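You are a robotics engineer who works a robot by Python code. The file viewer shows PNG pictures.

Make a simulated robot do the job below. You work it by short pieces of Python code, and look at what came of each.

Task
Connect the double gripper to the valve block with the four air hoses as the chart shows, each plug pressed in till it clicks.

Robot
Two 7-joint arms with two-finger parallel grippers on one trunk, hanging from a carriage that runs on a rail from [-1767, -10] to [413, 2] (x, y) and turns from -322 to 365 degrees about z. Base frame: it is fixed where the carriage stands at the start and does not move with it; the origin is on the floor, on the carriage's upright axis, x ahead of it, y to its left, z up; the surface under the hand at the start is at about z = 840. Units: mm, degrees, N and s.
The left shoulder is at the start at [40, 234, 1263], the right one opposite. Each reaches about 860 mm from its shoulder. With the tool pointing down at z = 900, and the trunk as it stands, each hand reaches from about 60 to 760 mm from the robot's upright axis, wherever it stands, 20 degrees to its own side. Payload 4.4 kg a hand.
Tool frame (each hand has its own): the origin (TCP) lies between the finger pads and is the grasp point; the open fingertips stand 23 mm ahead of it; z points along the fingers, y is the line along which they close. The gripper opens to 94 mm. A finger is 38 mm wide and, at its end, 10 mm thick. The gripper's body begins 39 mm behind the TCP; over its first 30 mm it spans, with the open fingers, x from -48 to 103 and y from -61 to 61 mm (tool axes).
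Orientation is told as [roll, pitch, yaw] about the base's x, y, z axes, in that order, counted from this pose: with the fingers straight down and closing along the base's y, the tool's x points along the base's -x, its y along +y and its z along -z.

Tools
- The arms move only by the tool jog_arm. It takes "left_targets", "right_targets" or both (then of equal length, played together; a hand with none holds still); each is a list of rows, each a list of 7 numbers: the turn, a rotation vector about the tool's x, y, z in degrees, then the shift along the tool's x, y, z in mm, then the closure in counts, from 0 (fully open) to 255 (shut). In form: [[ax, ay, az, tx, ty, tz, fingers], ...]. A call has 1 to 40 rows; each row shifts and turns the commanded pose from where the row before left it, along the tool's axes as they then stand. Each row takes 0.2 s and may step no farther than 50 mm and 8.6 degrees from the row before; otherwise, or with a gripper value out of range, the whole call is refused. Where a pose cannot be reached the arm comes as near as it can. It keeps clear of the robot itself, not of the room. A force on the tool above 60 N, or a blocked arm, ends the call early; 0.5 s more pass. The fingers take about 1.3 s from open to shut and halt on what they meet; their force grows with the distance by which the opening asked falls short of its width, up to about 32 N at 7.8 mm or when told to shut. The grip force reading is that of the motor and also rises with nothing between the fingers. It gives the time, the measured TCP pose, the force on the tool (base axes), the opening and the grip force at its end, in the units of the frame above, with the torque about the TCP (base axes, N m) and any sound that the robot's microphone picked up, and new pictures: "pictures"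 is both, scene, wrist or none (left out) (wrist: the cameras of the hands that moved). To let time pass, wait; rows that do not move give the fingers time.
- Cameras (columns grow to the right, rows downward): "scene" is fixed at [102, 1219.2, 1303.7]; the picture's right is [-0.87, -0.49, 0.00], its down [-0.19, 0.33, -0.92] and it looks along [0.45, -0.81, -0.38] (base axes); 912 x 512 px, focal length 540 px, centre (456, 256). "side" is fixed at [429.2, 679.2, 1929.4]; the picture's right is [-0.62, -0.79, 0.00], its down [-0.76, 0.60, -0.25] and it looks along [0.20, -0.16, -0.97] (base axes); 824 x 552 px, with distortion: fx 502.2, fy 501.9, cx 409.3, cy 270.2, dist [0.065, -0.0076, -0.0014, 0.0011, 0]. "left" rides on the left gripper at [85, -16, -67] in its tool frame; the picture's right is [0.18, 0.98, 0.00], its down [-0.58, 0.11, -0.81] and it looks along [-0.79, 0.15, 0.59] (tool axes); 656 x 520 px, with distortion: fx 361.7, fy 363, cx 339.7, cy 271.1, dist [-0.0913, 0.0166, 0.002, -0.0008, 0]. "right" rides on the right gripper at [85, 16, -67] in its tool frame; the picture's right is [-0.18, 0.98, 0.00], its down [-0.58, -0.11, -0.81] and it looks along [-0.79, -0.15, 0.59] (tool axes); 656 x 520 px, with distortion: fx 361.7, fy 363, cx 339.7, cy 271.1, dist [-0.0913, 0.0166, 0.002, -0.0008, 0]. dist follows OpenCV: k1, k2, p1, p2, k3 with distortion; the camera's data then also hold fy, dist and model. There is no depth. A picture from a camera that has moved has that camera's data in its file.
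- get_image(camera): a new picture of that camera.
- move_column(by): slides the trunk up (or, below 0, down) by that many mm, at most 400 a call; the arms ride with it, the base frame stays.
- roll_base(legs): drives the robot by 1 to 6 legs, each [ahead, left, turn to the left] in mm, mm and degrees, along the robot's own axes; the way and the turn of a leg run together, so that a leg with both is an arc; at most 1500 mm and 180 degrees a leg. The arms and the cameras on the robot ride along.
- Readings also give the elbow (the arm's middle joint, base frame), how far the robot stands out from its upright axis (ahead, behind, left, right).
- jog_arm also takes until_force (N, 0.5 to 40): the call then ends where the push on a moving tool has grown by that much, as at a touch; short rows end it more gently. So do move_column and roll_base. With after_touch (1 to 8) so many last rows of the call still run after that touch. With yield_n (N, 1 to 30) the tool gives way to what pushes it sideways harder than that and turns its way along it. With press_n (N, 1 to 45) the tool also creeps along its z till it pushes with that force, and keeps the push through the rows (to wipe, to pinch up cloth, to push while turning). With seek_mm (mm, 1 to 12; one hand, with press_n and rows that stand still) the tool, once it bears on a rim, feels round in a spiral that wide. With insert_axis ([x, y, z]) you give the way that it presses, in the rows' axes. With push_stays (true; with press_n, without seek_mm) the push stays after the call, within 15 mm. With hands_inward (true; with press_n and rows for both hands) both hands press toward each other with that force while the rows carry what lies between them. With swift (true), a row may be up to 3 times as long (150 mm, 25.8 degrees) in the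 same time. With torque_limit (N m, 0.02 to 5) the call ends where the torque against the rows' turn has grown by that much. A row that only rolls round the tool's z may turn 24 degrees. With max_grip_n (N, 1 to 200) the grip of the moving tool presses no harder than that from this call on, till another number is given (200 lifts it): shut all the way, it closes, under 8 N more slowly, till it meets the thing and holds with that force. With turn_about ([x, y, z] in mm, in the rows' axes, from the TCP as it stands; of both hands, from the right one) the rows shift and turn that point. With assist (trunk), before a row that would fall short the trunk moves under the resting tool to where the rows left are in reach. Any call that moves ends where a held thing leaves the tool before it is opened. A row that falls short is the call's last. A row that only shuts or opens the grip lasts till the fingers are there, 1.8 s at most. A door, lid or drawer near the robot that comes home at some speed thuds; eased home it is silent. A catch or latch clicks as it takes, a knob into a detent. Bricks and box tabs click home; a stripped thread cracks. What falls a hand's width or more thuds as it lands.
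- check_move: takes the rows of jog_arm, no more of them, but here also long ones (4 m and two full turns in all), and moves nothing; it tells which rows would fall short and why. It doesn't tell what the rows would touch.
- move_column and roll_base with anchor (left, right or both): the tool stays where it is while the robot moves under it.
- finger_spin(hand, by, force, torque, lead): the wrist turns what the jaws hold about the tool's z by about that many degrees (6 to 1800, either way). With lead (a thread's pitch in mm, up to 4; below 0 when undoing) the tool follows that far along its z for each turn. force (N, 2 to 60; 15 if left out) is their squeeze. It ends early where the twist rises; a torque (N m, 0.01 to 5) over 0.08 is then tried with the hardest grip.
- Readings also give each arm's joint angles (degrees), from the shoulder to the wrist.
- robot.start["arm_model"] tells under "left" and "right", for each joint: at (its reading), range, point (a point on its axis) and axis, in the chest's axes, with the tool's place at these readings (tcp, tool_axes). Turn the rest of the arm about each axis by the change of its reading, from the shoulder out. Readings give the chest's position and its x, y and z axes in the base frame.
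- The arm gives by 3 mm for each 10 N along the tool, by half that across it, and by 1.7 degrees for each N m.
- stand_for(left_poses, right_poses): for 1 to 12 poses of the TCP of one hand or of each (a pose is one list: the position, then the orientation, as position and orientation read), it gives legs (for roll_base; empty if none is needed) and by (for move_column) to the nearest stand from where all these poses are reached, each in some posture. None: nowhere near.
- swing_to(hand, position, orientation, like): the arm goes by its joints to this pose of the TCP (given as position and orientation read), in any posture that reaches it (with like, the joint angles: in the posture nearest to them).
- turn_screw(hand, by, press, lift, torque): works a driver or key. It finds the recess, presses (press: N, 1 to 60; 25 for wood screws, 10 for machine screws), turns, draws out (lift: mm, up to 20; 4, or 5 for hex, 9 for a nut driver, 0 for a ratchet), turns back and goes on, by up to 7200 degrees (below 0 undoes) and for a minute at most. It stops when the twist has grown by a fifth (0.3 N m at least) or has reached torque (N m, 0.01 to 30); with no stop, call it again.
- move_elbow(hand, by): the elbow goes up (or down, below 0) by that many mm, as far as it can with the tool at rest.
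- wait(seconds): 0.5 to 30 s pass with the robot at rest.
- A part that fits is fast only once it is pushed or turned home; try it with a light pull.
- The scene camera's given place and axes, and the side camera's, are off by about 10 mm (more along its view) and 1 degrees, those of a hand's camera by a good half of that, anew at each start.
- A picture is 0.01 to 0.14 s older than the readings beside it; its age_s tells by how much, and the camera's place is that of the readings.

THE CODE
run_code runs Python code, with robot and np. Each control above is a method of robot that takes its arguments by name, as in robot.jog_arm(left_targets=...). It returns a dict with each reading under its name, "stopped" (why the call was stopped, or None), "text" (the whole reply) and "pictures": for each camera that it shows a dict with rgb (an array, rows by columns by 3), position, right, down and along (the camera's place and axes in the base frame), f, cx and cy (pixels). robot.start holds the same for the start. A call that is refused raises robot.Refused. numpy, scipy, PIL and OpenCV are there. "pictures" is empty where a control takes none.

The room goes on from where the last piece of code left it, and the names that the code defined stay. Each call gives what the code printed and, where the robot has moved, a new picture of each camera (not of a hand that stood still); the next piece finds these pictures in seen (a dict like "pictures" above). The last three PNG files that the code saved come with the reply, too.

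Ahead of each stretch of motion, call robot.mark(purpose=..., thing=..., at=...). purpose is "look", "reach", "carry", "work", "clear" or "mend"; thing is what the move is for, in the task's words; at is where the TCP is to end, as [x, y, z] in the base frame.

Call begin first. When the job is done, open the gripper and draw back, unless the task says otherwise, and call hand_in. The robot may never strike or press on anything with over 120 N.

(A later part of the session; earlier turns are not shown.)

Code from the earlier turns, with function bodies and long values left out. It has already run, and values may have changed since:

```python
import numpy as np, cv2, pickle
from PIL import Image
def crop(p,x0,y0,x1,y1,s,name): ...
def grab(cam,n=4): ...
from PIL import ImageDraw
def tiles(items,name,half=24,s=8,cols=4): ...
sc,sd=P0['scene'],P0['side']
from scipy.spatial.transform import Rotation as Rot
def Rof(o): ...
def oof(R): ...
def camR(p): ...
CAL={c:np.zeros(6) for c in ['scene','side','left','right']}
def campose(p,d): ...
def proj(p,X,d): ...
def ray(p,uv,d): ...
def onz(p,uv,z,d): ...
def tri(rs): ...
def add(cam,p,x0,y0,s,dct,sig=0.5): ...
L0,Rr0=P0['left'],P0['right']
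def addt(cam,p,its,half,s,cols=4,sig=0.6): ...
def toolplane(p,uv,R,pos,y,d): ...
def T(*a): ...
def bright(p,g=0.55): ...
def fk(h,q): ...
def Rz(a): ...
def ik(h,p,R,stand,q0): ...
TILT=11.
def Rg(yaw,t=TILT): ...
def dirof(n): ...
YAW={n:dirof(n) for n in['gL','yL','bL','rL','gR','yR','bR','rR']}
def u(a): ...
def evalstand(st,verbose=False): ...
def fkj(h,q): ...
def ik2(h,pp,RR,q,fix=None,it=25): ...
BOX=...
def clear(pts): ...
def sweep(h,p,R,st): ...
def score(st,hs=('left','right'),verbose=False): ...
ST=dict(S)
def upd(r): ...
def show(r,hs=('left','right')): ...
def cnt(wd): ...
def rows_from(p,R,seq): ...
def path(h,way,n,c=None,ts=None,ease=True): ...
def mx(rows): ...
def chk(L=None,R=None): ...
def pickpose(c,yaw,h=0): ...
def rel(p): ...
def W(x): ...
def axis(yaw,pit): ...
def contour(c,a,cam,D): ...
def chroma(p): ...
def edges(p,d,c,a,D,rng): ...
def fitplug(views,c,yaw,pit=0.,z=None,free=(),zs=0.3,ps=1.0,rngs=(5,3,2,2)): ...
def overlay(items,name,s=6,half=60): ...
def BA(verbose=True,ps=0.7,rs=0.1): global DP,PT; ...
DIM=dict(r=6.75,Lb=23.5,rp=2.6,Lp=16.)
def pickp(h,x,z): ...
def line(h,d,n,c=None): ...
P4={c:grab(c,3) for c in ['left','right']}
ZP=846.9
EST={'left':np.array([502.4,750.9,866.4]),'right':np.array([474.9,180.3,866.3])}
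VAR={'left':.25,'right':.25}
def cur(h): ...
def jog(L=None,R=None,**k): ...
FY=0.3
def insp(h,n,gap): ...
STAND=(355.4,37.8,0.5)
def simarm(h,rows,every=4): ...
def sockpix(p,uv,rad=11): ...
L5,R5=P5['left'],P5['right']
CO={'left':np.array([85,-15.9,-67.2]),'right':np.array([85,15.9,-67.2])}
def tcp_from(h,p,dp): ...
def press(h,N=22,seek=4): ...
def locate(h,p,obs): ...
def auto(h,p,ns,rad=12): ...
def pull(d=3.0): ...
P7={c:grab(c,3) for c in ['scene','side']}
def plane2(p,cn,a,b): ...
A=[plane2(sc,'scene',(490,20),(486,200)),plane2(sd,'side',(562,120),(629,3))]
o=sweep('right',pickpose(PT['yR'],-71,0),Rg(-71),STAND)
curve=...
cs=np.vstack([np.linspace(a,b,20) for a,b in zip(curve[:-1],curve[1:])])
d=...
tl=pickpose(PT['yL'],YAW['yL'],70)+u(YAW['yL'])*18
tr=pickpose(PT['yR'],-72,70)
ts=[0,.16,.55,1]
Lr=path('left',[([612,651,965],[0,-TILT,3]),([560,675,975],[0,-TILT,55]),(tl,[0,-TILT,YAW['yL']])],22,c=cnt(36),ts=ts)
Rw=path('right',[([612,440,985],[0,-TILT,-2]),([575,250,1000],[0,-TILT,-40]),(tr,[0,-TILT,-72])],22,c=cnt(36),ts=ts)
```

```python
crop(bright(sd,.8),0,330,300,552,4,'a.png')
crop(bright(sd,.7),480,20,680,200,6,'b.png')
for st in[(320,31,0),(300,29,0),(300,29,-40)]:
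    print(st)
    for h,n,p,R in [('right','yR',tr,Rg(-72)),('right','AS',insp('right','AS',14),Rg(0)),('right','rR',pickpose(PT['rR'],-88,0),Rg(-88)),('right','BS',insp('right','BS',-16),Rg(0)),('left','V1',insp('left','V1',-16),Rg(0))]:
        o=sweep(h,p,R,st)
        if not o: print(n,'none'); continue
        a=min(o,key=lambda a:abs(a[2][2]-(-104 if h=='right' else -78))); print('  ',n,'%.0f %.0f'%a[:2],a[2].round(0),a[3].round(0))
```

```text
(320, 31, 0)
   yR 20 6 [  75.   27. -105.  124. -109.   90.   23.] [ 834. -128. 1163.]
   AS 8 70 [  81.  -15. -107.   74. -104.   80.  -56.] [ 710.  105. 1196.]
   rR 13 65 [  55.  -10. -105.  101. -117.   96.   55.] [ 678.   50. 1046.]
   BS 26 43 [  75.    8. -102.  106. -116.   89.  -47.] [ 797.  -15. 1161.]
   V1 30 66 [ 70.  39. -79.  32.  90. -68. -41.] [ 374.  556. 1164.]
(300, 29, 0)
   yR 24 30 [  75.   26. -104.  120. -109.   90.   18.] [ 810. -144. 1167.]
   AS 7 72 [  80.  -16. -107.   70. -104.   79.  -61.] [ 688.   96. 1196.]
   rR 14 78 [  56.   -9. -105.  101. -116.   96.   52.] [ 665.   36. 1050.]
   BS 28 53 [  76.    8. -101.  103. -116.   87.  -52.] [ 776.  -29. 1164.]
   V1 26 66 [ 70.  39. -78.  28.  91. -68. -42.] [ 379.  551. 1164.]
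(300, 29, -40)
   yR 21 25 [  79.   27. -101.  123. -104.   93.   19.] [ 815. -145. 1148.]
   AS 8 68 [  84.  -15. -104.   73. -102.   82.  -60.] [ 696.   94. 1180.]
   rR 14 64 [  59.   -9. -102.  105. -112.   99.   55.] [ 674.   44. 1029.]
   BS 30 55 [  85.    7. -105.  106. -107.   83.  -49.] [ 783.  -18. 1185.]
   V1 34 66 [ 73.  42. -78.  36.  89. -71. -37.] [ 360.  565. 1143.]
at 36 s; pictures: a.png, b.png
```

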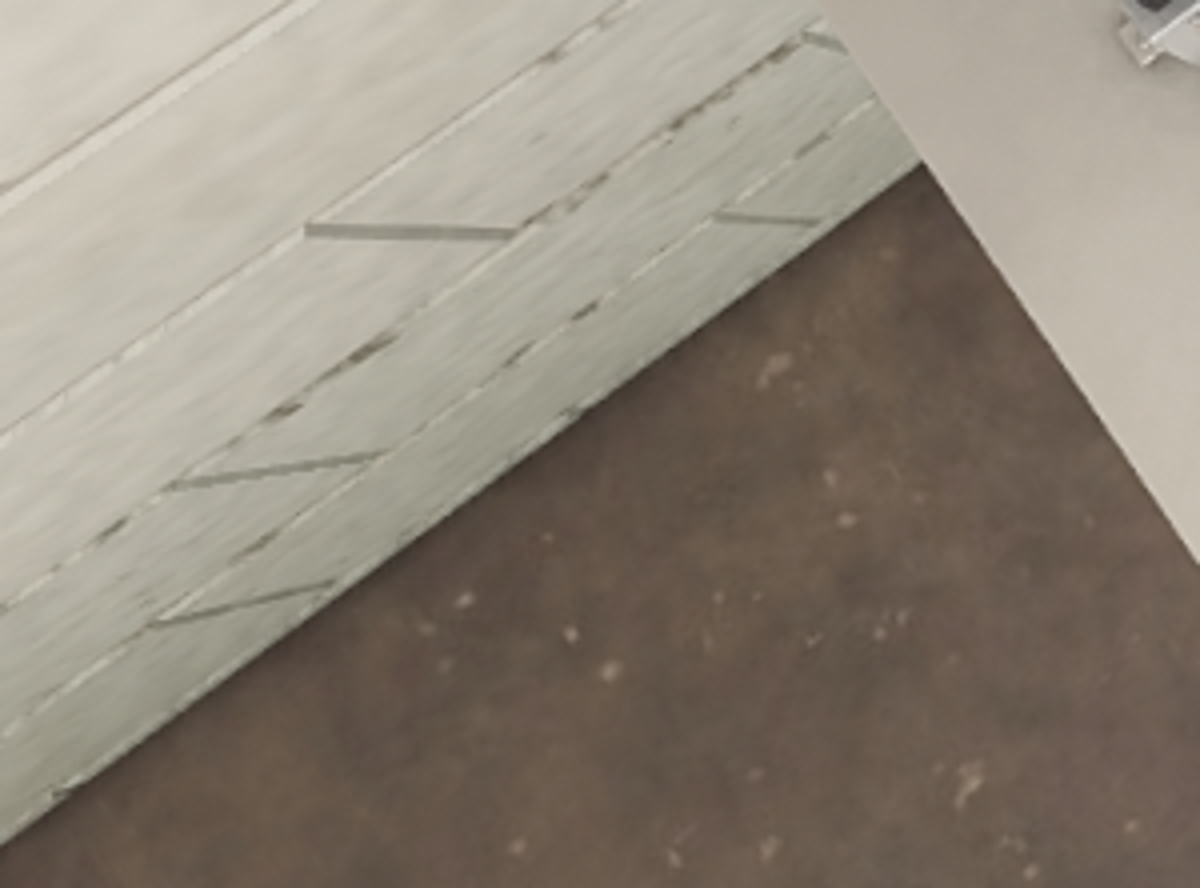

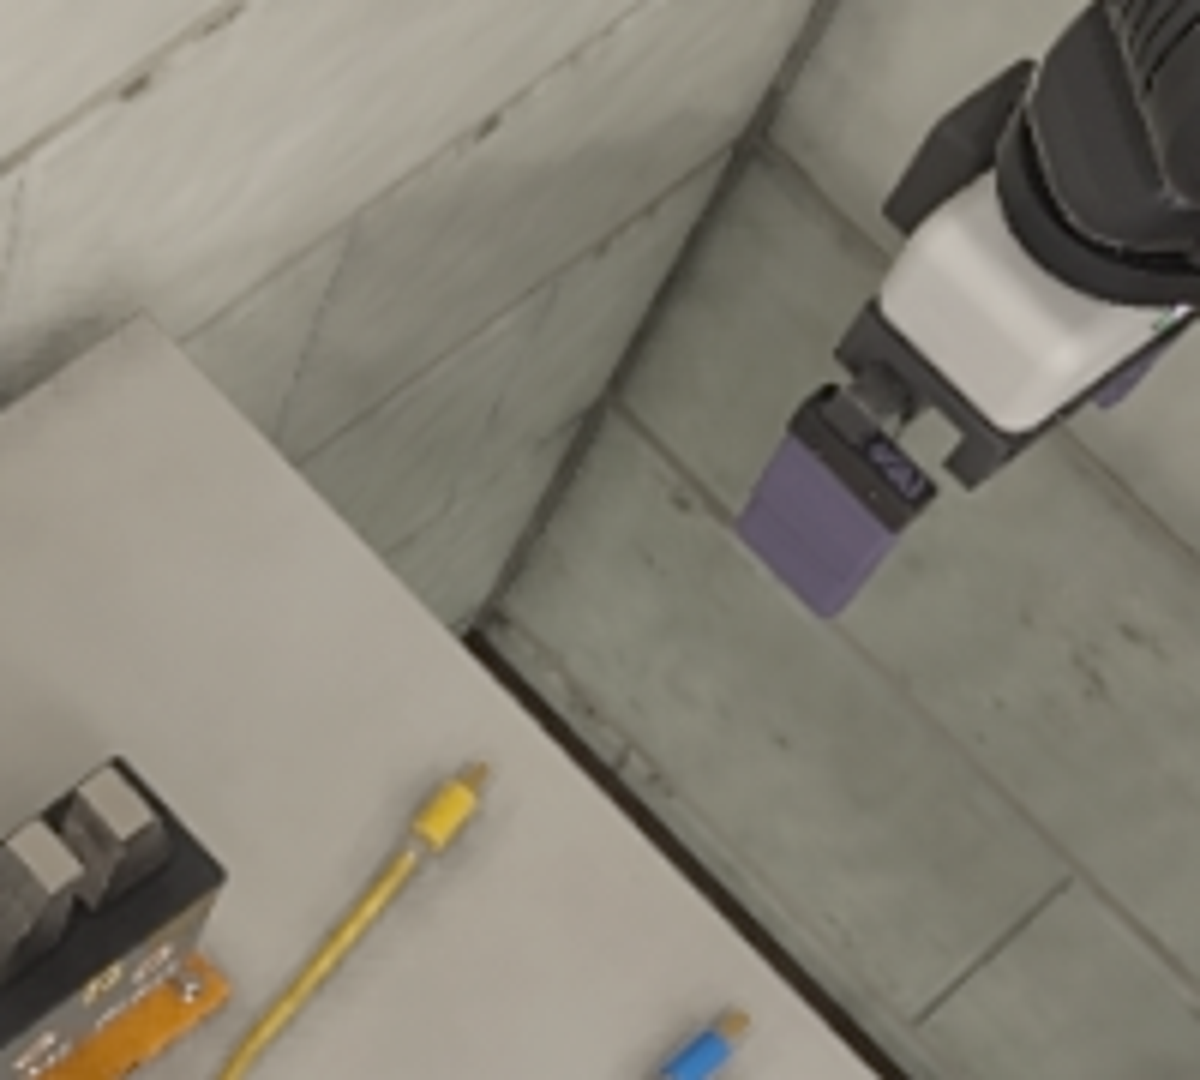

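```python
BOX[4]=([920,-2000,0],[2000,2000,3000])
def release(wd=30):
    z=[[0,0,0,0,0,0,cnt(wd)]]; return jog(z,z)
robot.mark(purpose='clear',thing='green plugs',at=[612.,651.,965.])
r=release(); print(r['left_width'],r['right_width'],r['left_position'],r['right_position'],r.get('heard'))
for h in EST: EST[h]=np.array(r[h+'_position'])
ts=[0,.22,.6,1]
Lr=path('left',[([612,651,965],[0,-TILT,5]),([562,675,972],[0,-TILT,55]),(tl,[0,-TILT,YAW['yL']])],20,c=cnt(34),ts=ts)
Rw=path('right',[([614,440,985],[0,-TILT,-2]),([590,380,1000],[0,-TILT,-14]),([590,280,1000],[0,-TILT,-33])],20,c=cnt(36),ts=ts)
print(mx(Lr),mx(Rw)); simarm('right',Rw,10)
robot.mark(purpose='reach',thing='yellow hose plugs',at=[float(x) for x in tl])
r=jog(Lr,Rw); show(r)
d=Rz(-37.8)@np.array([-55.,-0.3,0])
r=upd(robot.roll_base(legs=[[float(d[0]),float(d[1]),0],[0,0,-8.8]],anchor='left')); show(r); print(r['chest position'],r['chest axes'])
for h in EST: EST[h]=np.array(r[h+'_position']); VAR[h]=.5
```

```text
29.6 30.5 [629.1, 650.6, 924.5] [634.8, 442.6, 945.8] None
(np.float64(10.4), np.float64(10.6)) (np.float64(2.6), np.float64(13.6))
9 [  83.  -12. -100.   81. -102.   89.  -38.] elbow [ 749.  144. 1217.] clear 99
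19 [  82.    1. -100.  107. -101.   93.   -2.] elbow [ 810.   87. 1208.] clear 55
Traceback (most recent call last):
  File "code35", line 13, in <module>
    r=jog(Lr,Rw); show(r)
  File "code23", line 17, in jog
    r=upd(robot.jog_arm(**a,**k))
          ~~~~~~~~~~~~~^^^^^^^^^
Refused: row 9 steps farther than a row can; nothing moved
at 38 s; pictures: scene, right, left, side
```

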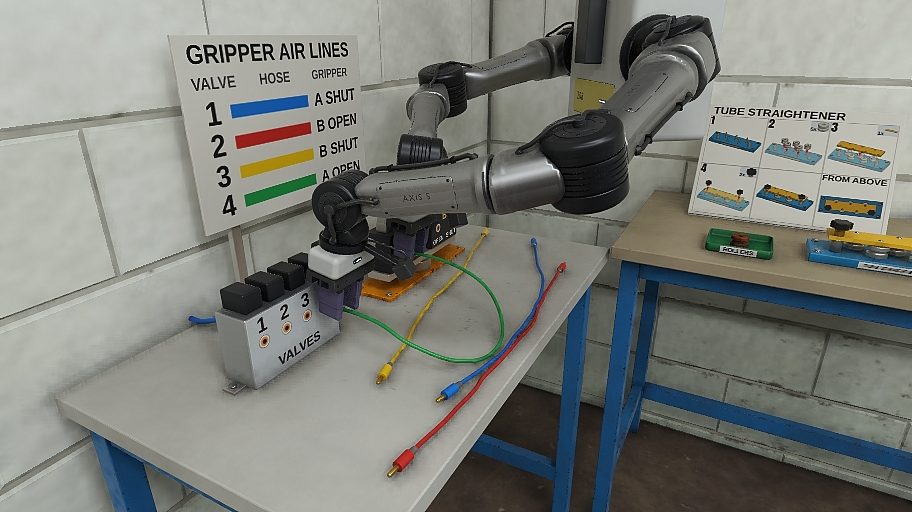

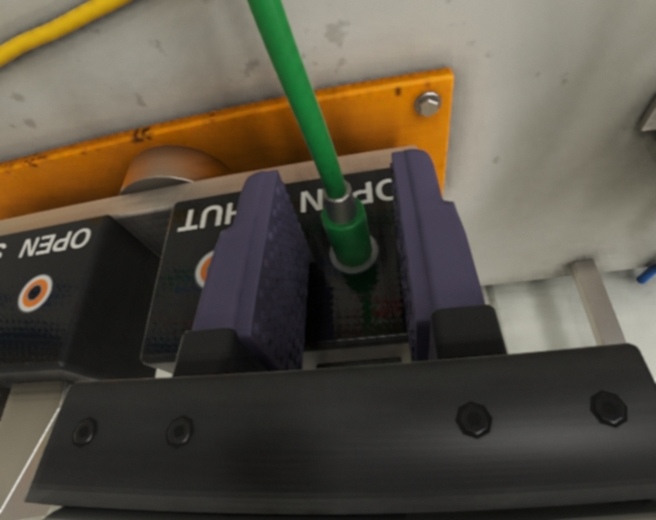

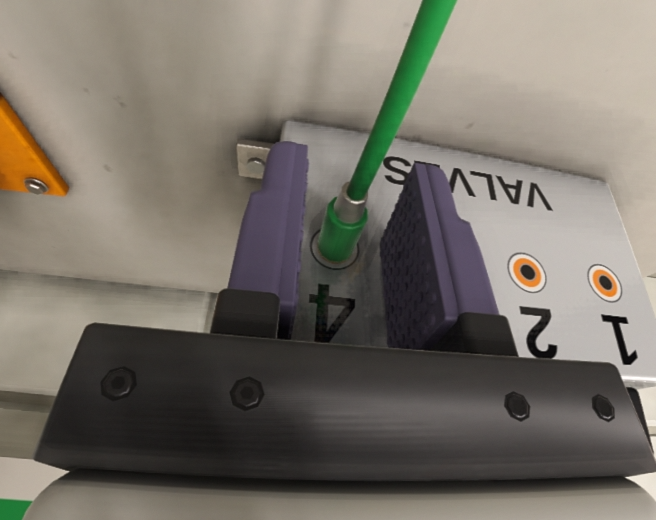

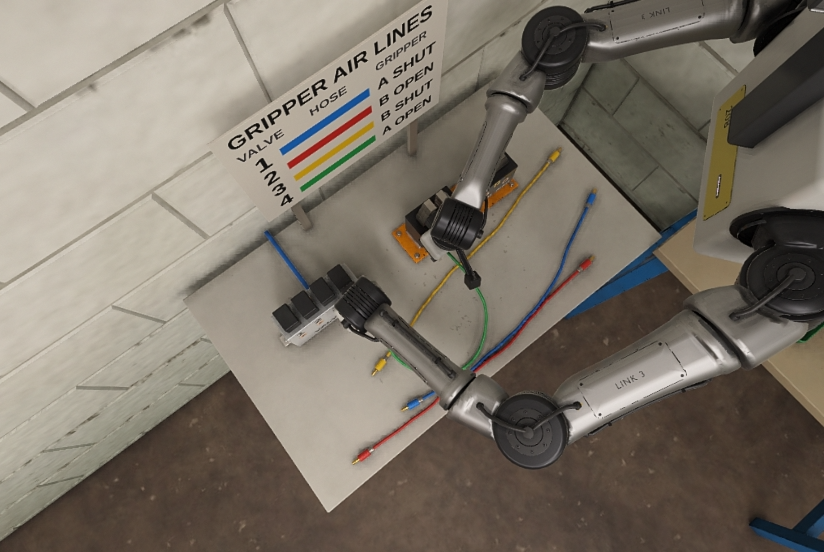

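```python
def both(wl,wr,cl=None,cr=None,ts=None,nmin=6,step=32):
    for n in range(nmin,41):
        Lr=path('left',wl,n,c=cl,ts=ts) if wl else None; Rw=path('right',wr,n,c=cr,ts=ts) if wr else None
        if all(x is None or (mx(x)[0]<8.3 and mx(x)[1]<step) for x in(Lr,Rw)): return Lr,Rw
    raise Exception('too long')
Lr,Rw=both([([612,651,965],[0,-TILT,8]),([562,675,972],[0,-TILT,55]),(tl,[0,-TILT,YAW['yL']])],[([614,440,985],[0,-TILT,-2]),([590,380,1000],[0,-TILT,-14]),([590,280,1000],[0,-TILT,-33])],cnt(34),cnt(36),ts=[0,.22,.6,1])
print(len(Lr))
robot.mark(purpose='reach',thing='yellow hose plugs',at=[float(x) for x in tl])
r=jog(Lr,Rw); show(r)
assert not r['stopped']
d=Rz(-37.8)@np.array([-55.,-0.3,0])
r=upd(robot.roll_base(legs=[[float(d[0]),float(d[1]),0],[0,0,-8.8]],anchor='left')); show(r); print(r['chest position'],r['chest axes'])
for h in EST: EST[h]=np.array(r[h+'_position']); VAR[h]=.5
```

```text
23
t 42.8 stopped: None
left [519.7, 691.3, 937.9] [0.0, -10.9, 104.3] F [0.2, 0.7, 0.2] M [-0.02, -0.02, 0.0] w 33.7 g 0.1 
   q [60.6, 57.5, -73.3, 85.5, 64.2, -81.2, 95.3] elbow [221.7, 569.5, 1157.4]
right [587.0, 278.7, 1000.3] [-0.2, -10.6, -33.0] F [-0.5, 0.2, -0.5] M [-0.01, 0.01, 0.01] w 36.1 g 0.0 
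   q [82.6, 1.0, -100.3, 107.2, -100.5, 92.9, -1.7] elbow [809.4, 88.2, 1207.2]
   left joints allow a turn about the tool's z of : [270.0, -80.0]
   right joints allow a turn about the tool's z of : [180.0, -170.0]
t 46.1 stopped: None
left [517.5, 692.7, 937.3] [-0.1, -11.0, 104.7] F [0.2, -0.6, -0.1] M [-0.03, 0.0, -0.01] w 33.7 g 0.0 
   q [57.6, 62.8, -71.2, 85.2, 65.3, -79.9, 98.7] elbow [219.3, 586.5, 1169.1]
right [571.0, 242.0, 999.9] [-0.2, -10.6, -41.4] F [0.2, -0.1, 0.4] M [0.0, -0.02, 0.02] w 36.1 g 0.1 
   q [82.2, 1.0, -100.7, 106.9, -100.9, 92.7, -1.9] elbow [763.7, 15.6, 1211.1]
[300.3, 0.7, 1267.8] [[0.8725, 0.4887, -0.0001], [-0.4887, 0.8725, 0.0001], [0.0001, -0.0001, 1.0]]
at 46 s; pictures: scene, right, left, side
```

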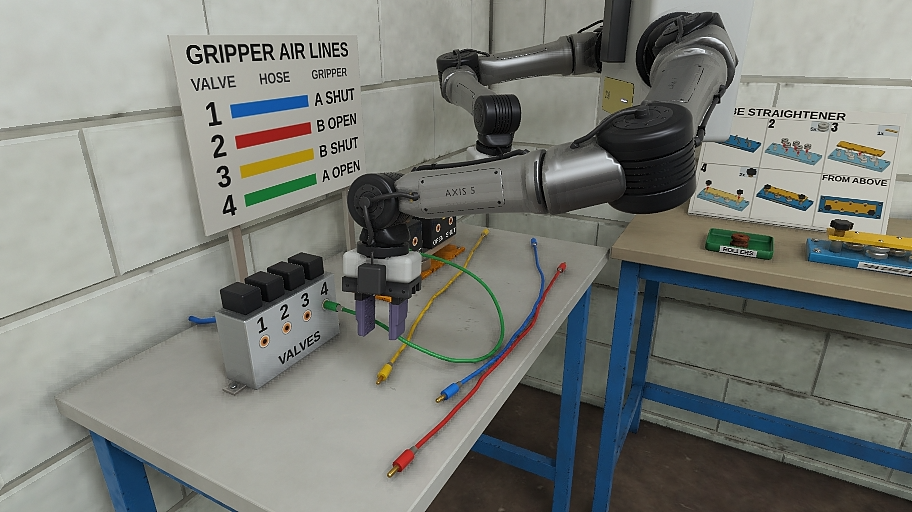

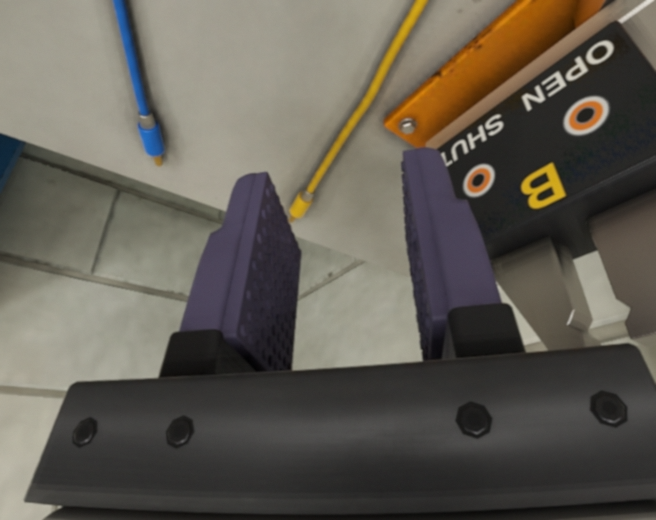

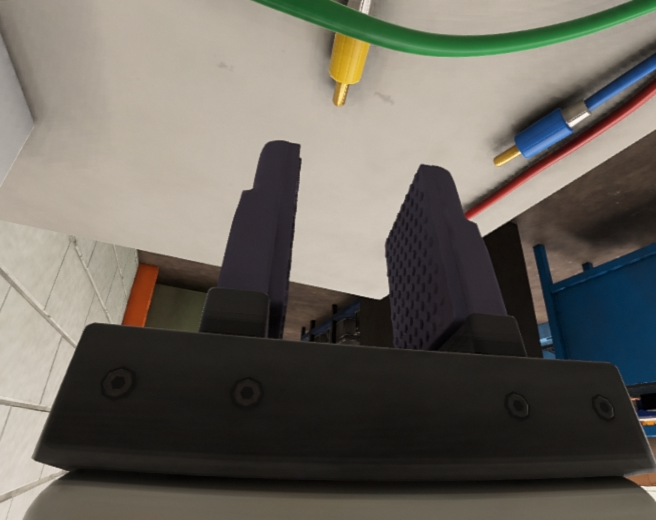

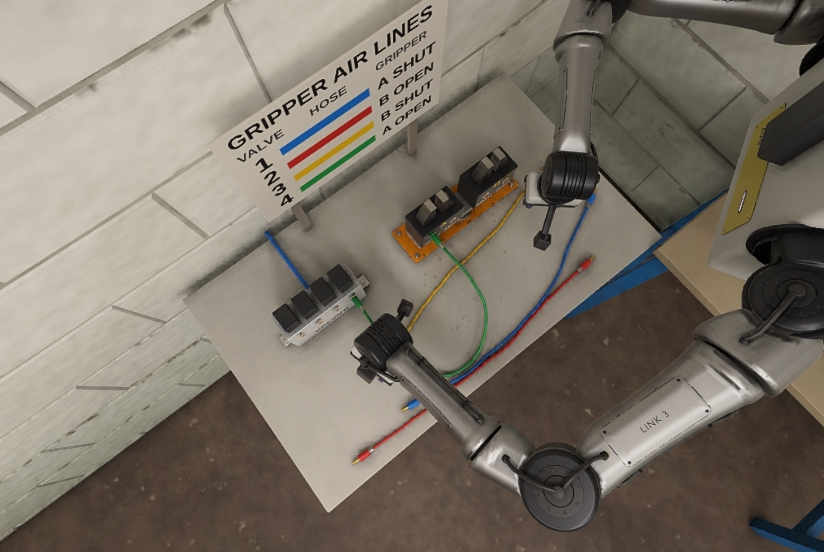

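```python
def simarm(h,rows,every=4):
    p,M=cur(h); q=np.array(ST[h+'_joint angles']); B=np.array(ST['chest axes']).T; c=np.array(ST['chest position'])
    for i,row in enumerate(rows):
        p=p+M@np.array(row[3:6]); M=M@Rot.from_rotvec(np.radians(row[:3])).as_matrix()
        q,e,pts=ik2(h,B.T@(p-c),B.T@M,q); Wp=pts@B.T+c
        if i%every==every-1 or i==len(rows)-1: print(i,q.round(0),'elbow',Wp[3].round(0),'clear %.0f'%clear(Wp))
tr=pickpose(PT['yR'],-72,70)
_,Rw=both(None,[([612,135,975],[0,-TILT,-60]),(tr,[0,-TILT,-72])],ts=[0,.62,1],step=28)
simarm('right',Rw,3)
robot.mark(purpose='reach',thing='yellow hose, gripper-side plug',at=[float(x) for x in tr])
r=jog(R=Rw); show(r)
P8={c:grab(c,3) for c in ['left','right']}
xy={}; its=[]
for h,n in(('left','yL'),('right','yR')):
    xy[h],D,e,m=fitplug([(h,P8[h])],PT[n],YAW[n],z=ZP,ps=2,rngs=(6,4,2,2)); print(h,PT[n],xy[h],e,m); its.append((h,P8[h],xy[h],D))
overlay(its,'a.png'); print(EST)
```

```text
2 [  81.    9. -102.  116. -102.   93.    8.] elbow [ 787.  -30. 1204.] clear 78
5 [  79.   20. -104.  122. -105.   91.   17.] elbow [ 807.  -97. 1191.] clear 58
8 [  76.   26. -106.  120. -109.   88.   19.] elbow [ 812. -140. 1177.] clear 53
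t 48.2 stopped: None
left [517.6, 692.5, 937.3] [-0.1, -11.0, 104.6] F [0.4, 0.6, -1.2] M [0.02, 0.01, -0.02] w 33.7 g 0.1 
   q [57.6, 62.8, -71.2, 85.2, 65.3, -79.9, 98.7] elbow [219.3, 586.5, 1169.1]
right [651.9, 99.6, 936.3] [0.1, -11.0, -72.2] F [0.1, -0.3, -0.3] M [-0.01, -0.03, 0.02] w 36.1 g 0.0 
   q [76.1, 26.4, -105.7, 120.4, -108.6, 88.5, 19.2] elbow [815.7, -139.8, 1174.0]
   right joints allow a turn about the tool's z of : [160.0, -190.0]
left [524.49 690.66 847.26] [522.93 690.01 846.75 104.28   1.19] 0.23644485818199137 35
right [657.38  82.7  846.94] [656.05  83.71 846.7  -77.58   1.17] 0.21460583151184104 41
{'left': array([517.55, 692.6 , 937.3 ]), 'right': array([652.01,  99.25, 936.45])}
at 48 s; pictures: scene, right, side, a.png
```

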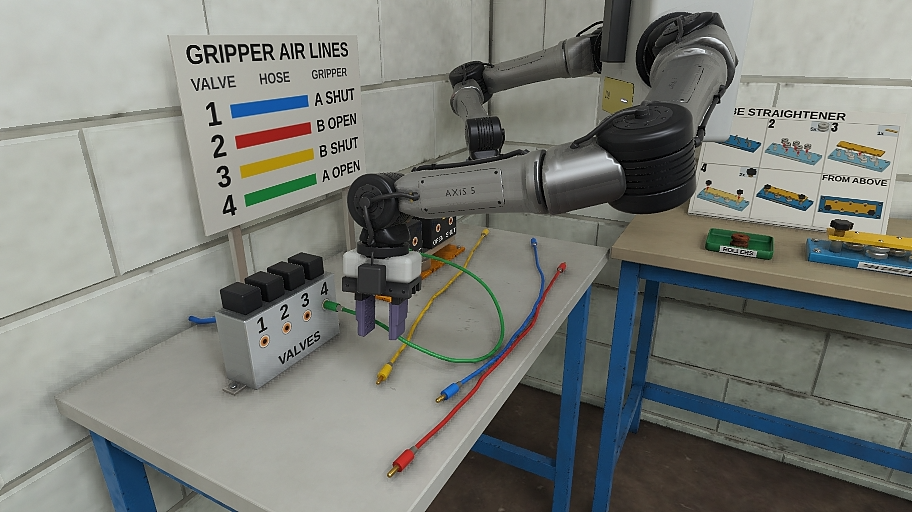

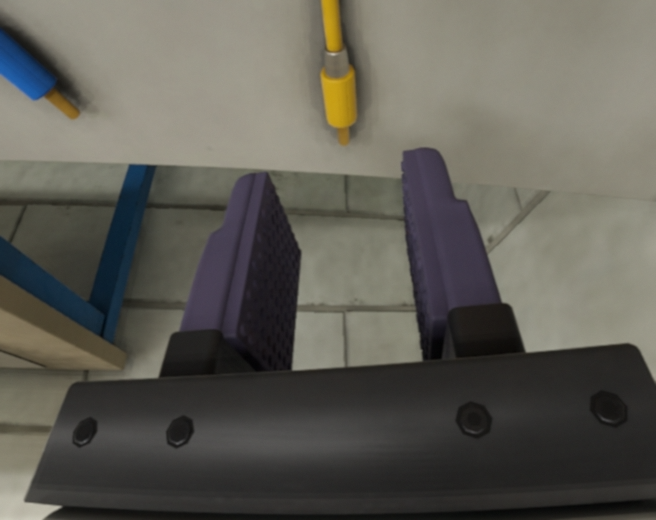

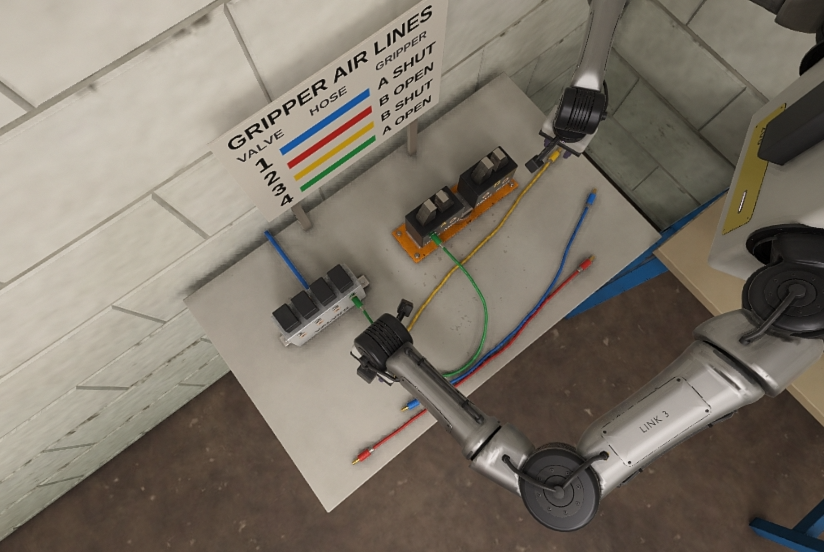

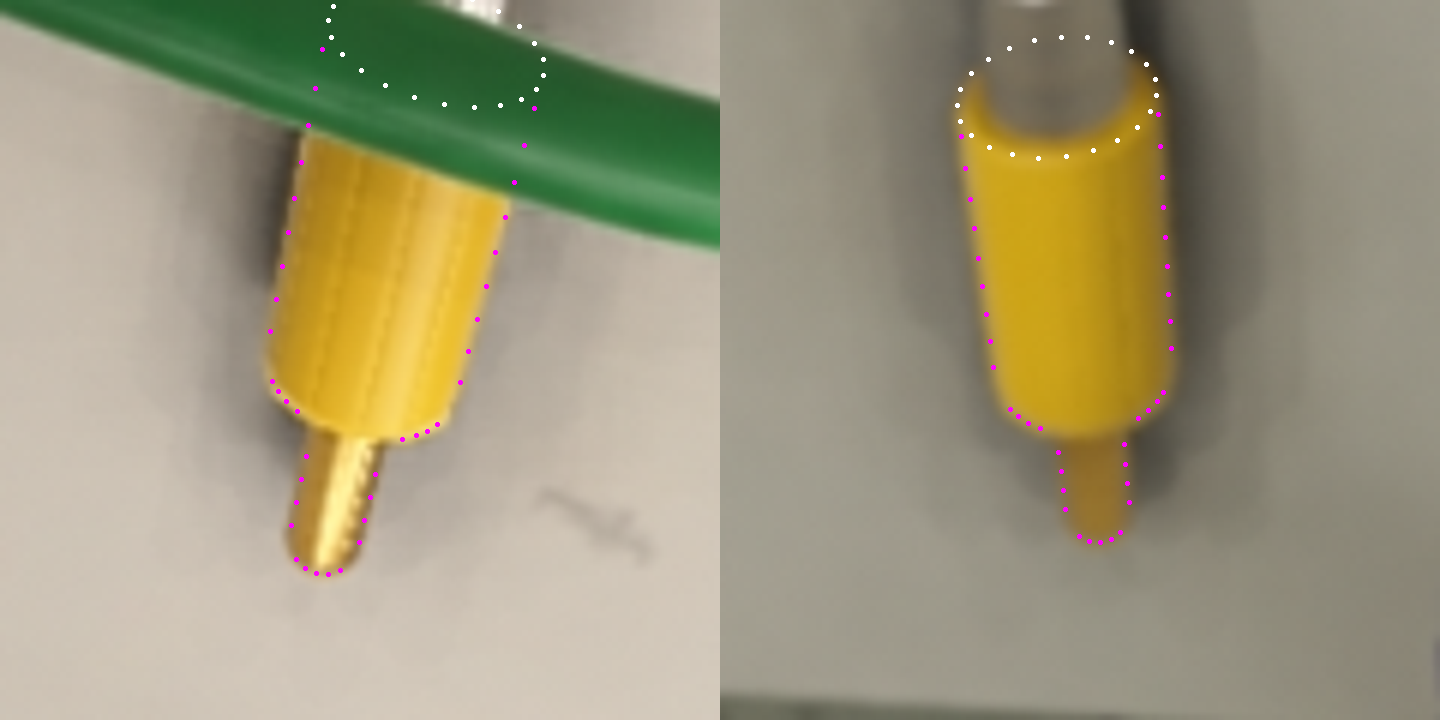

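```python
def fixpic(h,p):
    q=dict(p); q['position']=EST[h]+cur(h)[1]@CO[h]; return q
AL={'left':18.5,'right':15.0}
for h,n in(('left','yL'),('right','yR')):
    xy[h],D,e,m=fitplug([(h,fixpic(h,P8[h]))],xy[h][:3],xy[h][3],z=ZP,ps=1); print(xy[h],e)
yl,yr=xy['left'][3],-73.
tl=pickp('left',xy['left'],866.5); tr=pickp('right',np.r_[xy['right'][:3],yr],866.5)
Lr,Rw=both([(tl+u(yl)*16+[0,0,22],[0,-TILT,yl]),(tl+u(yl)*3+[0,0,4],[0,-TILT,yl]),(tl,[0,-TILT,yl])],[(tr+[0,0,25],[0,-TILT,yr]),(tr+[0,0,5],[0,-TILT,yr]),(tr,[0,-TILT,yr])],ts=[0,.5,.82,1],nmin=11)
robot.mark(purpose='reach',thing='yellow hose plugs',at=[float(x) for x in tl])
r=jog(Lr,Rw); show(r); print(tl,tr,EST)
P9={c:grab(c,3) for c in ['left','right']}
def inhand(P,X):
    its=[]; out={}
    for h in P:
        x,D,e,m=fitplug([(h,fixpic(h,P[h]))],X[h][:3],X[h][3],z=ZP,ps=.5,rngs=(5,3,2,2)); its.append((h,fixpic(h,P[h]),x,D))
        print(h,x,e,m,'rel',Rz(-ST[h+'_orientation'][2])@(x[:3]-EST[h]))
    overlay(its,'a.png')
inhand(P9,xy)
```

```text
[521.82 688.93 846.77 104.28   1.03] 0.2552966375457968
[655.42  84.25 846.69 -77.56   0.98] 0.2461018789332939
t 50.7 stopped: None
left [526.2, 670.7, 868.3] [0.0, -11.1, 104.1] F [0.2, 0.1, 0.5] M [-0.05, 0.01, 0.01] w 33.7 g 0.1 
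   q [51.9, 58.0, -72.4, 81.3, 61.3, -73.9, 101.2] elbow [232.3, 576.3, 1139.2]
right [651.1, 97.9, 868.2] [0.1, -11.0, -72.5] F [0.0, 0.4, 0.1] M [-0.02, 0.03, -0.04] w 36.1 g 0.0 
   q [69.7, 25.0, -109.6, 113.9, -116.0, 83.8, 17.7] elbow [799.8, -137.1, 1133.0]
   left joints allow a turn about the tool's z of : [280.0, -70.0]
   right joints allow a turn about the tool's z of : [180.0, -200.0]
[526.38 671.   866.5 ] [651.04  98.6  866.5 ] {'left': array([526.31, 670.89, 867.2 ]), 'right': array([651.06,  98.3 , 867.22])}
left [521.58 689.54 844.69 104.77  -0.01] 0.8432789018979084 22 rel [ 19.25   0.04 -22.5 ]
right [656.02  84.84 846.11 -77.18  -0.12] 0.4903983336547047 36 rel [ 14.33   0.68 -21.1 ]
at 51 s; pictures: scene, right, left, side, a.png
```

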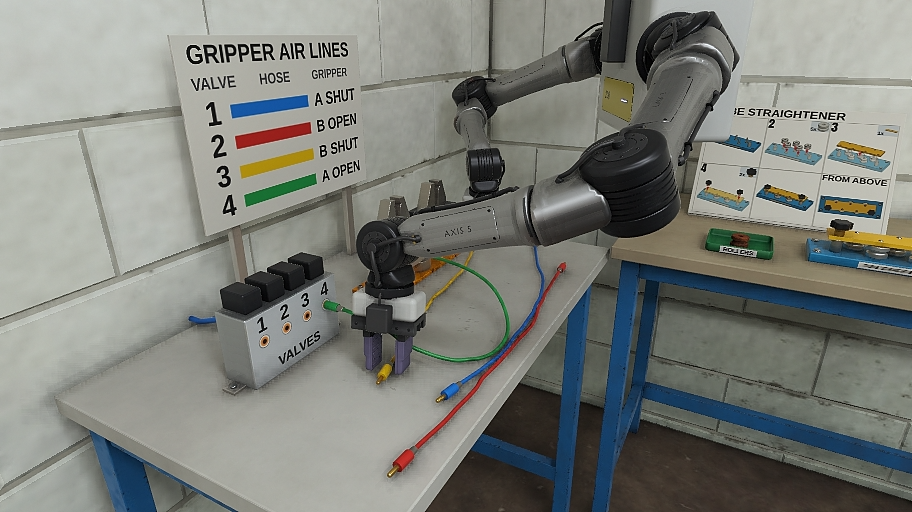

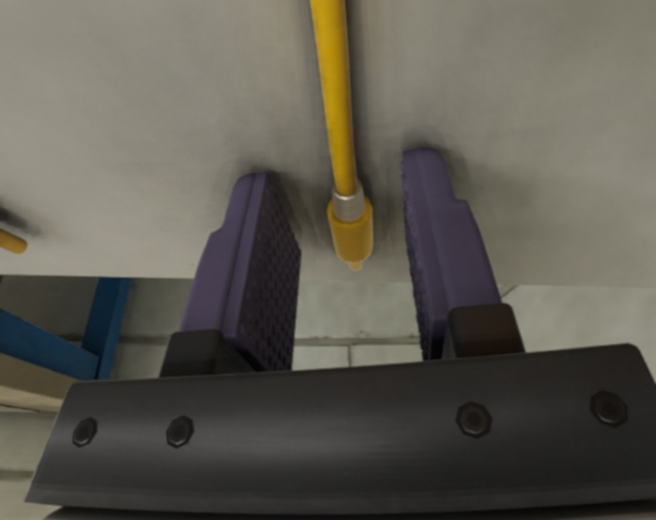

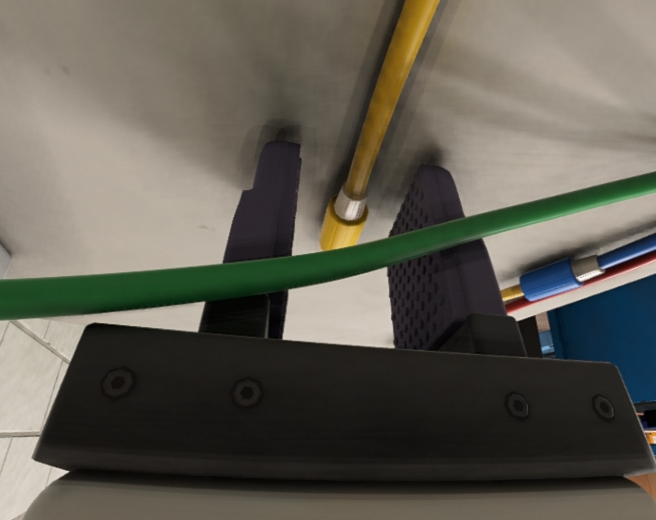

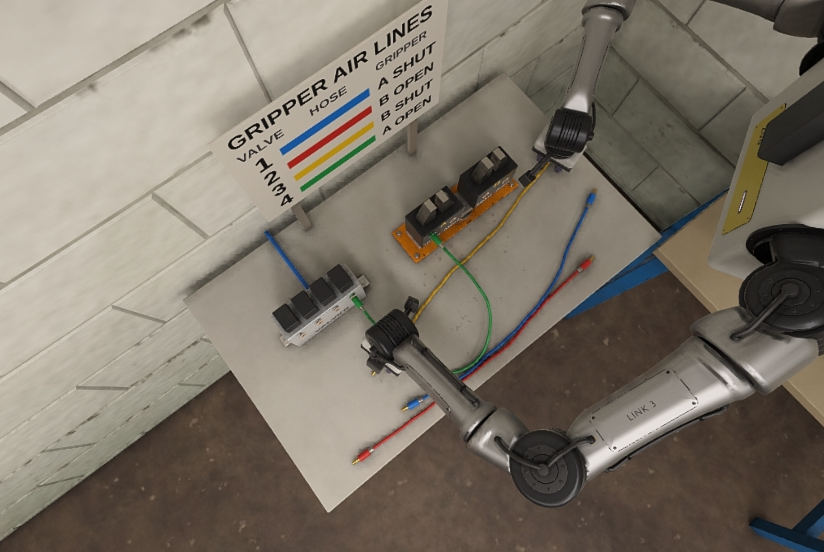

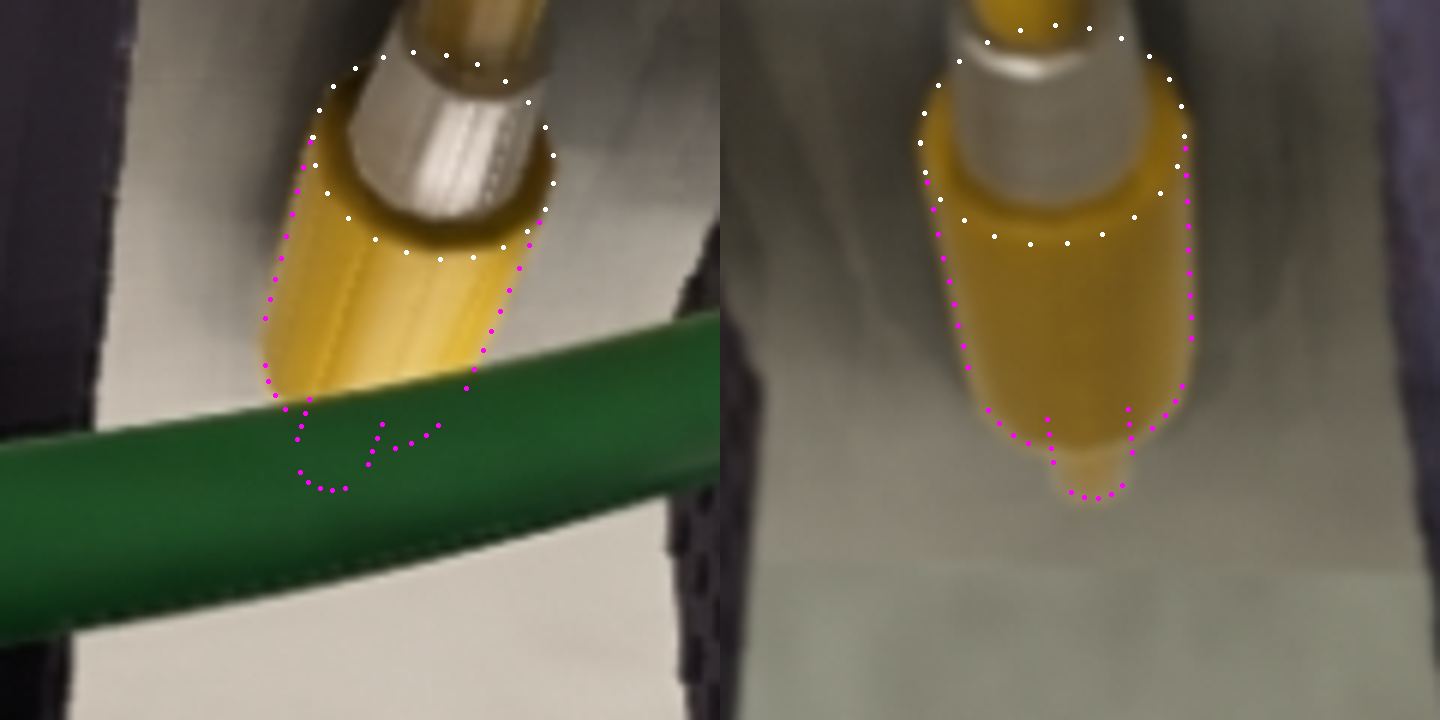

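```python
z=[[0,0,0,0,0,0,255.]]
r=jog(line('left',[0,0,-2.0],2)+z,line('right',[0,0,-1.9],2)+z); show(r); print(EST)
P10={c:grab(c,3) for c in ['left','right']}
def grips(P,name='a.png',ref=P4):
    im=Image.new('RGB',(1440,810))
    for k,(Q,h) in enumerate([(ref,'left'),(P,'left'),(ref,'right'),(P,'right')]):
        t=Image.fromarray(bright(Q[h],.7)['rgb']).crop((320,160,380,295)).resize((360,810),Image.BICUBIC); d=ImageDraw.Draw(t)
        for v in range(160,295,10): d.line([(0,(v-160)*6),(14,(v-160)*6)],fill='white'); d.text((16,(v-160)*6-5),str(v),fill='white')
        im.paste(t,(360*k,0))
    im.save(name)
grips(P10)
```

```text
t 52.1 stopped: None
left [527.4, 670.7, 866.3] [-0.1, -10.8, 104.0] F [-0.2, -0.4, 3.1] M [-0.06, -0.01, -0.01] w 12.6 g 32.4 
   q [51.7, 57.9, -72.4, 81.2, 61.3, -73.6, 101.1] elbow [234.6, 574.5, 1134.3]
right [651.8, 97.6, 865.5] [0.1, -10.9, -72.5] F [-1.0, -0.3, 2.1] M [0.02, 0.0, 0.03] w 12.6 g 31.5 
   q [69.5, 24.9, -109.6, 113.7, -116.1, 83.7, 17.6] elbow [798.5, -141.7, 1132.8]
   left joints allow a turn about the tool's z of : [280.0, -70.0]
   right joints allow a turn about the tool's z of : [180.0, -200.0]
{'left': array([526.63, 670.83, 865.52]), 'right': array([651.29,  98.09, 865.37])}
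at 52 s; pictures: scene, right, left, side, a.png
```

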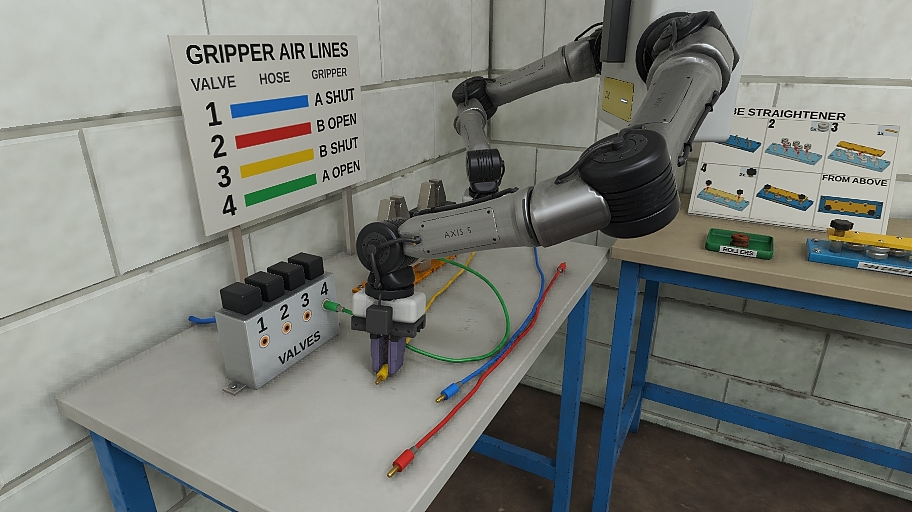

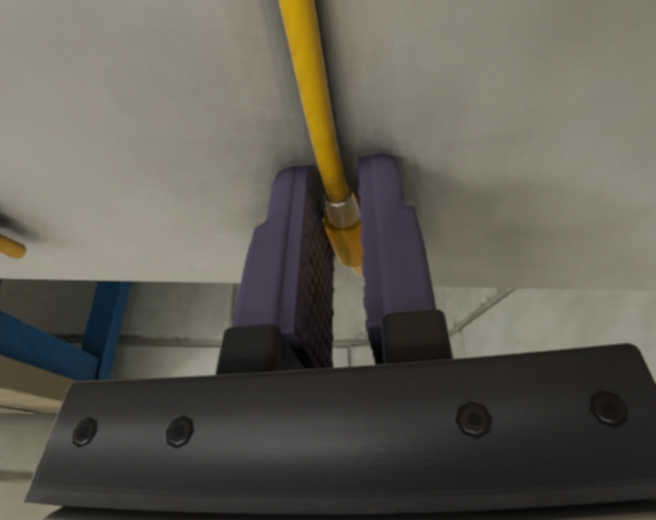

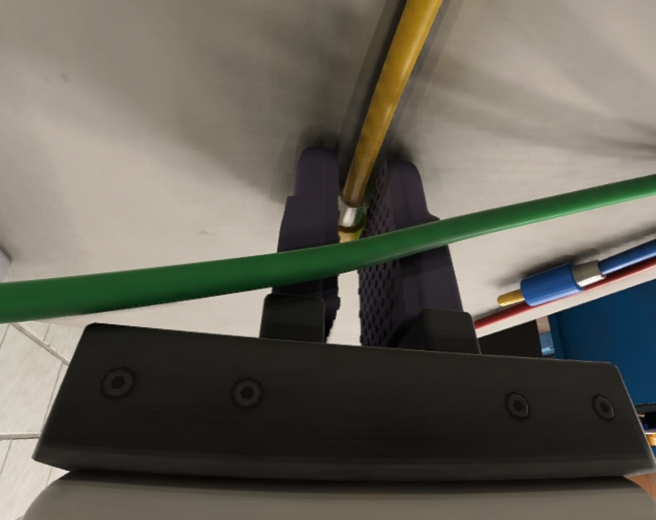

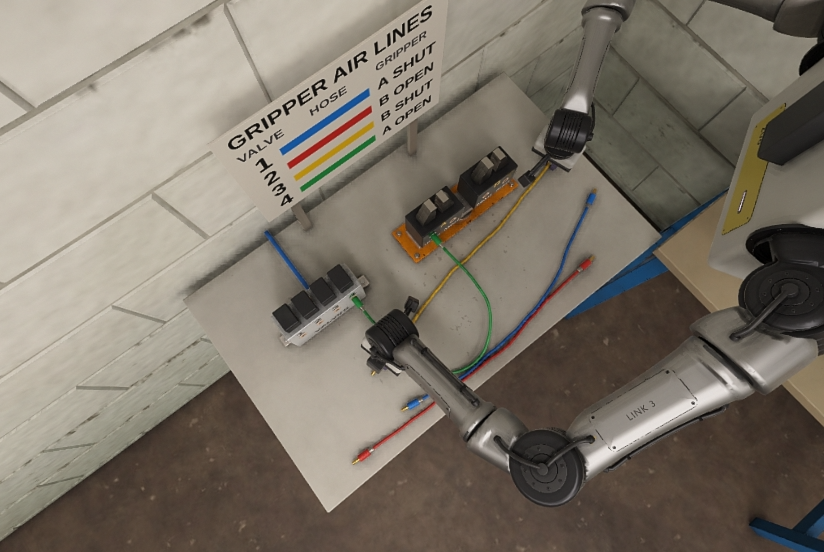

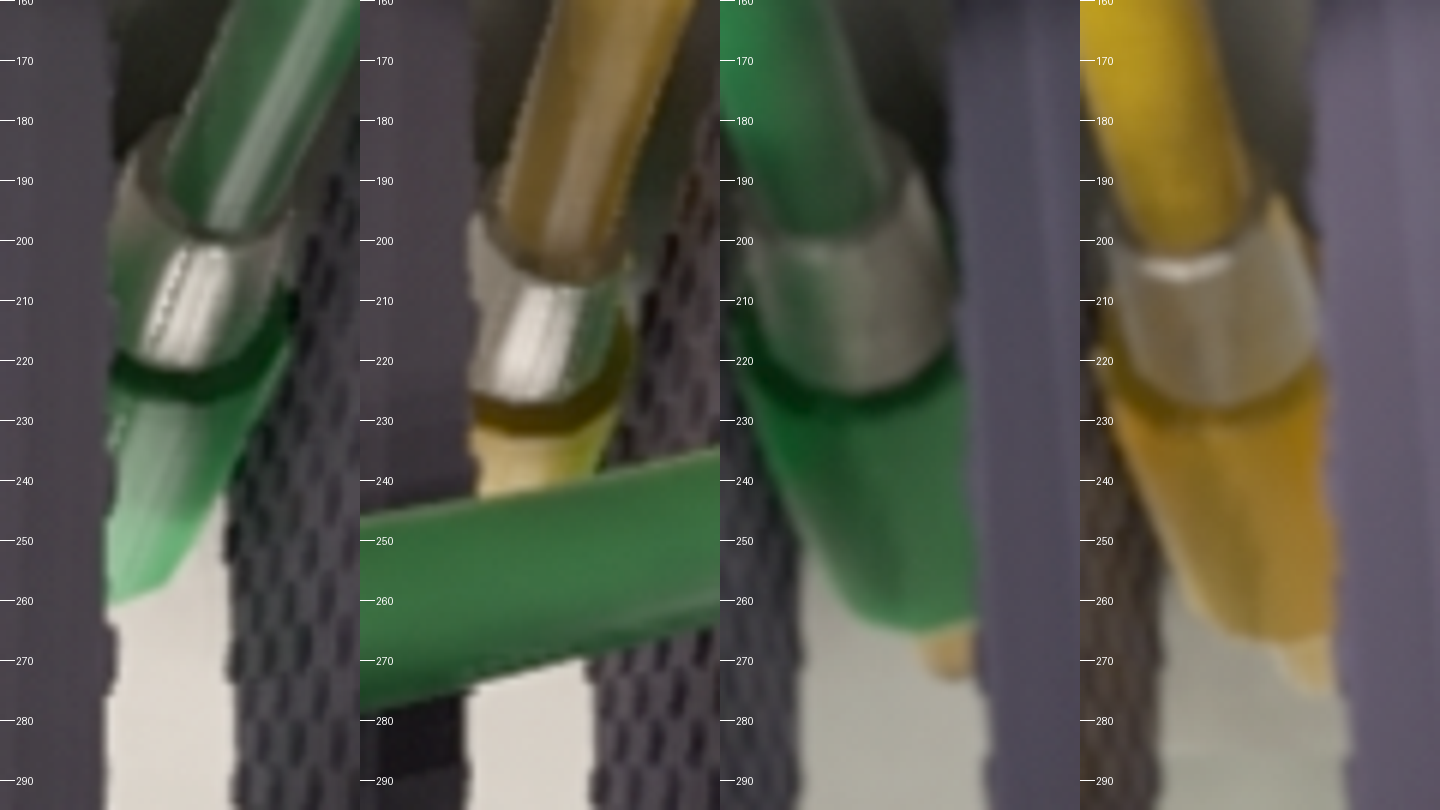

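```python
HOLD={'left':np.array([19.5,0,-19.9]),'right':np.array([15.4,0,-19.2])}
PIT=-12.
def tipv(h,o=None):
    R=Rof(o if o is not None else [0,PIT,FY]); return R@Rg(0).T@(HOLD[h]+[DIM['Lp']+DIM['Lb']/2,0,0])
def insp(h,n,gap): return PT[n]-u(FY)*gap-tipv(h)
oI=[0,PIT,FY]
tl,tr=insp('left','V3',11),insp('right','BS',11); print(tl,tr)
Lr,Rw=both([([523,682,895],[0,-TILT,93]),([538,703,922],[0,-TILT,46]),(tl,oI)],[([622,120,905],[0,-TILT,-65]),([578,198,945],[0,-TILT,-31]),(tr,oI)],ts=[0,.25,.62,1],step=25)
print(len(Lr)); simarm('right',Rw,6); chk(Lr,Rw)
robot.mark(purpose='carry',thing='yellow hose to valve 3 and B SHUT',at=[float(x) for x in tl])
r=jog(Lr,Rw); show(r); print(EST)
P11={c:grab(c,3) for c in ['left','right','scene']}
grips(P11,ref=P10)
```

```text
[602.06 691.95 923.8 ] [608.75 243.32 942.09]
23
5 [  72.   21. -108.  117. -113.   87.   17.] elbow [ 799. -112. 1147.] clear 63
11 [  77.    9. -107.  115. -110.   89.   -1.] elbow [ 780.  -29. 1176.] clear 85
17 [  81.    3. -109.  108. -111.   85.  -28.] elbow [ 768.    4. 1197.] clear 79
22 [  82.    3. -110.  105. -112.   81.  -44.] elbow [ 770.    3. 1207.] clear 68
every row is in reach
t 57.2 stopped: None
left [602.2, 693.1, 924.5] [0.3, -11.6, 0.8] F [0.1, 0.0, -0.2] M [-0.01, 0.02, 0.03] w 12.6 g 31.7 
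   q [61.6, 54.3, -73.8, 69.9, 79.8, -66.5, -14.7] elbow [268.3, 582.6, 1155.5]
right [611.4, 244.1, 942.7] [0.1, -11.9, -0.4] F [-0.2, 0.0, -0.3] M [0.0, 0.02, 0.01] w 12.6 g 31.6 
   q [82.7, 3.6, -110.3, 105.5, -111.7, 80.7, -43.2] elbow [772.9, 2.6, 1210.3]
   left joints allow a turn about the tool's z of : [150.0, -190.0]
   right joints allow a turn about the tool's z of : [240.0, -130.0]
{'left': array([602.12, 692.4 , 924.07]), 'right': array([610.16, 243.74, 942.42])}
at 58 s; pictures: scene, right, left, side, a.png
```

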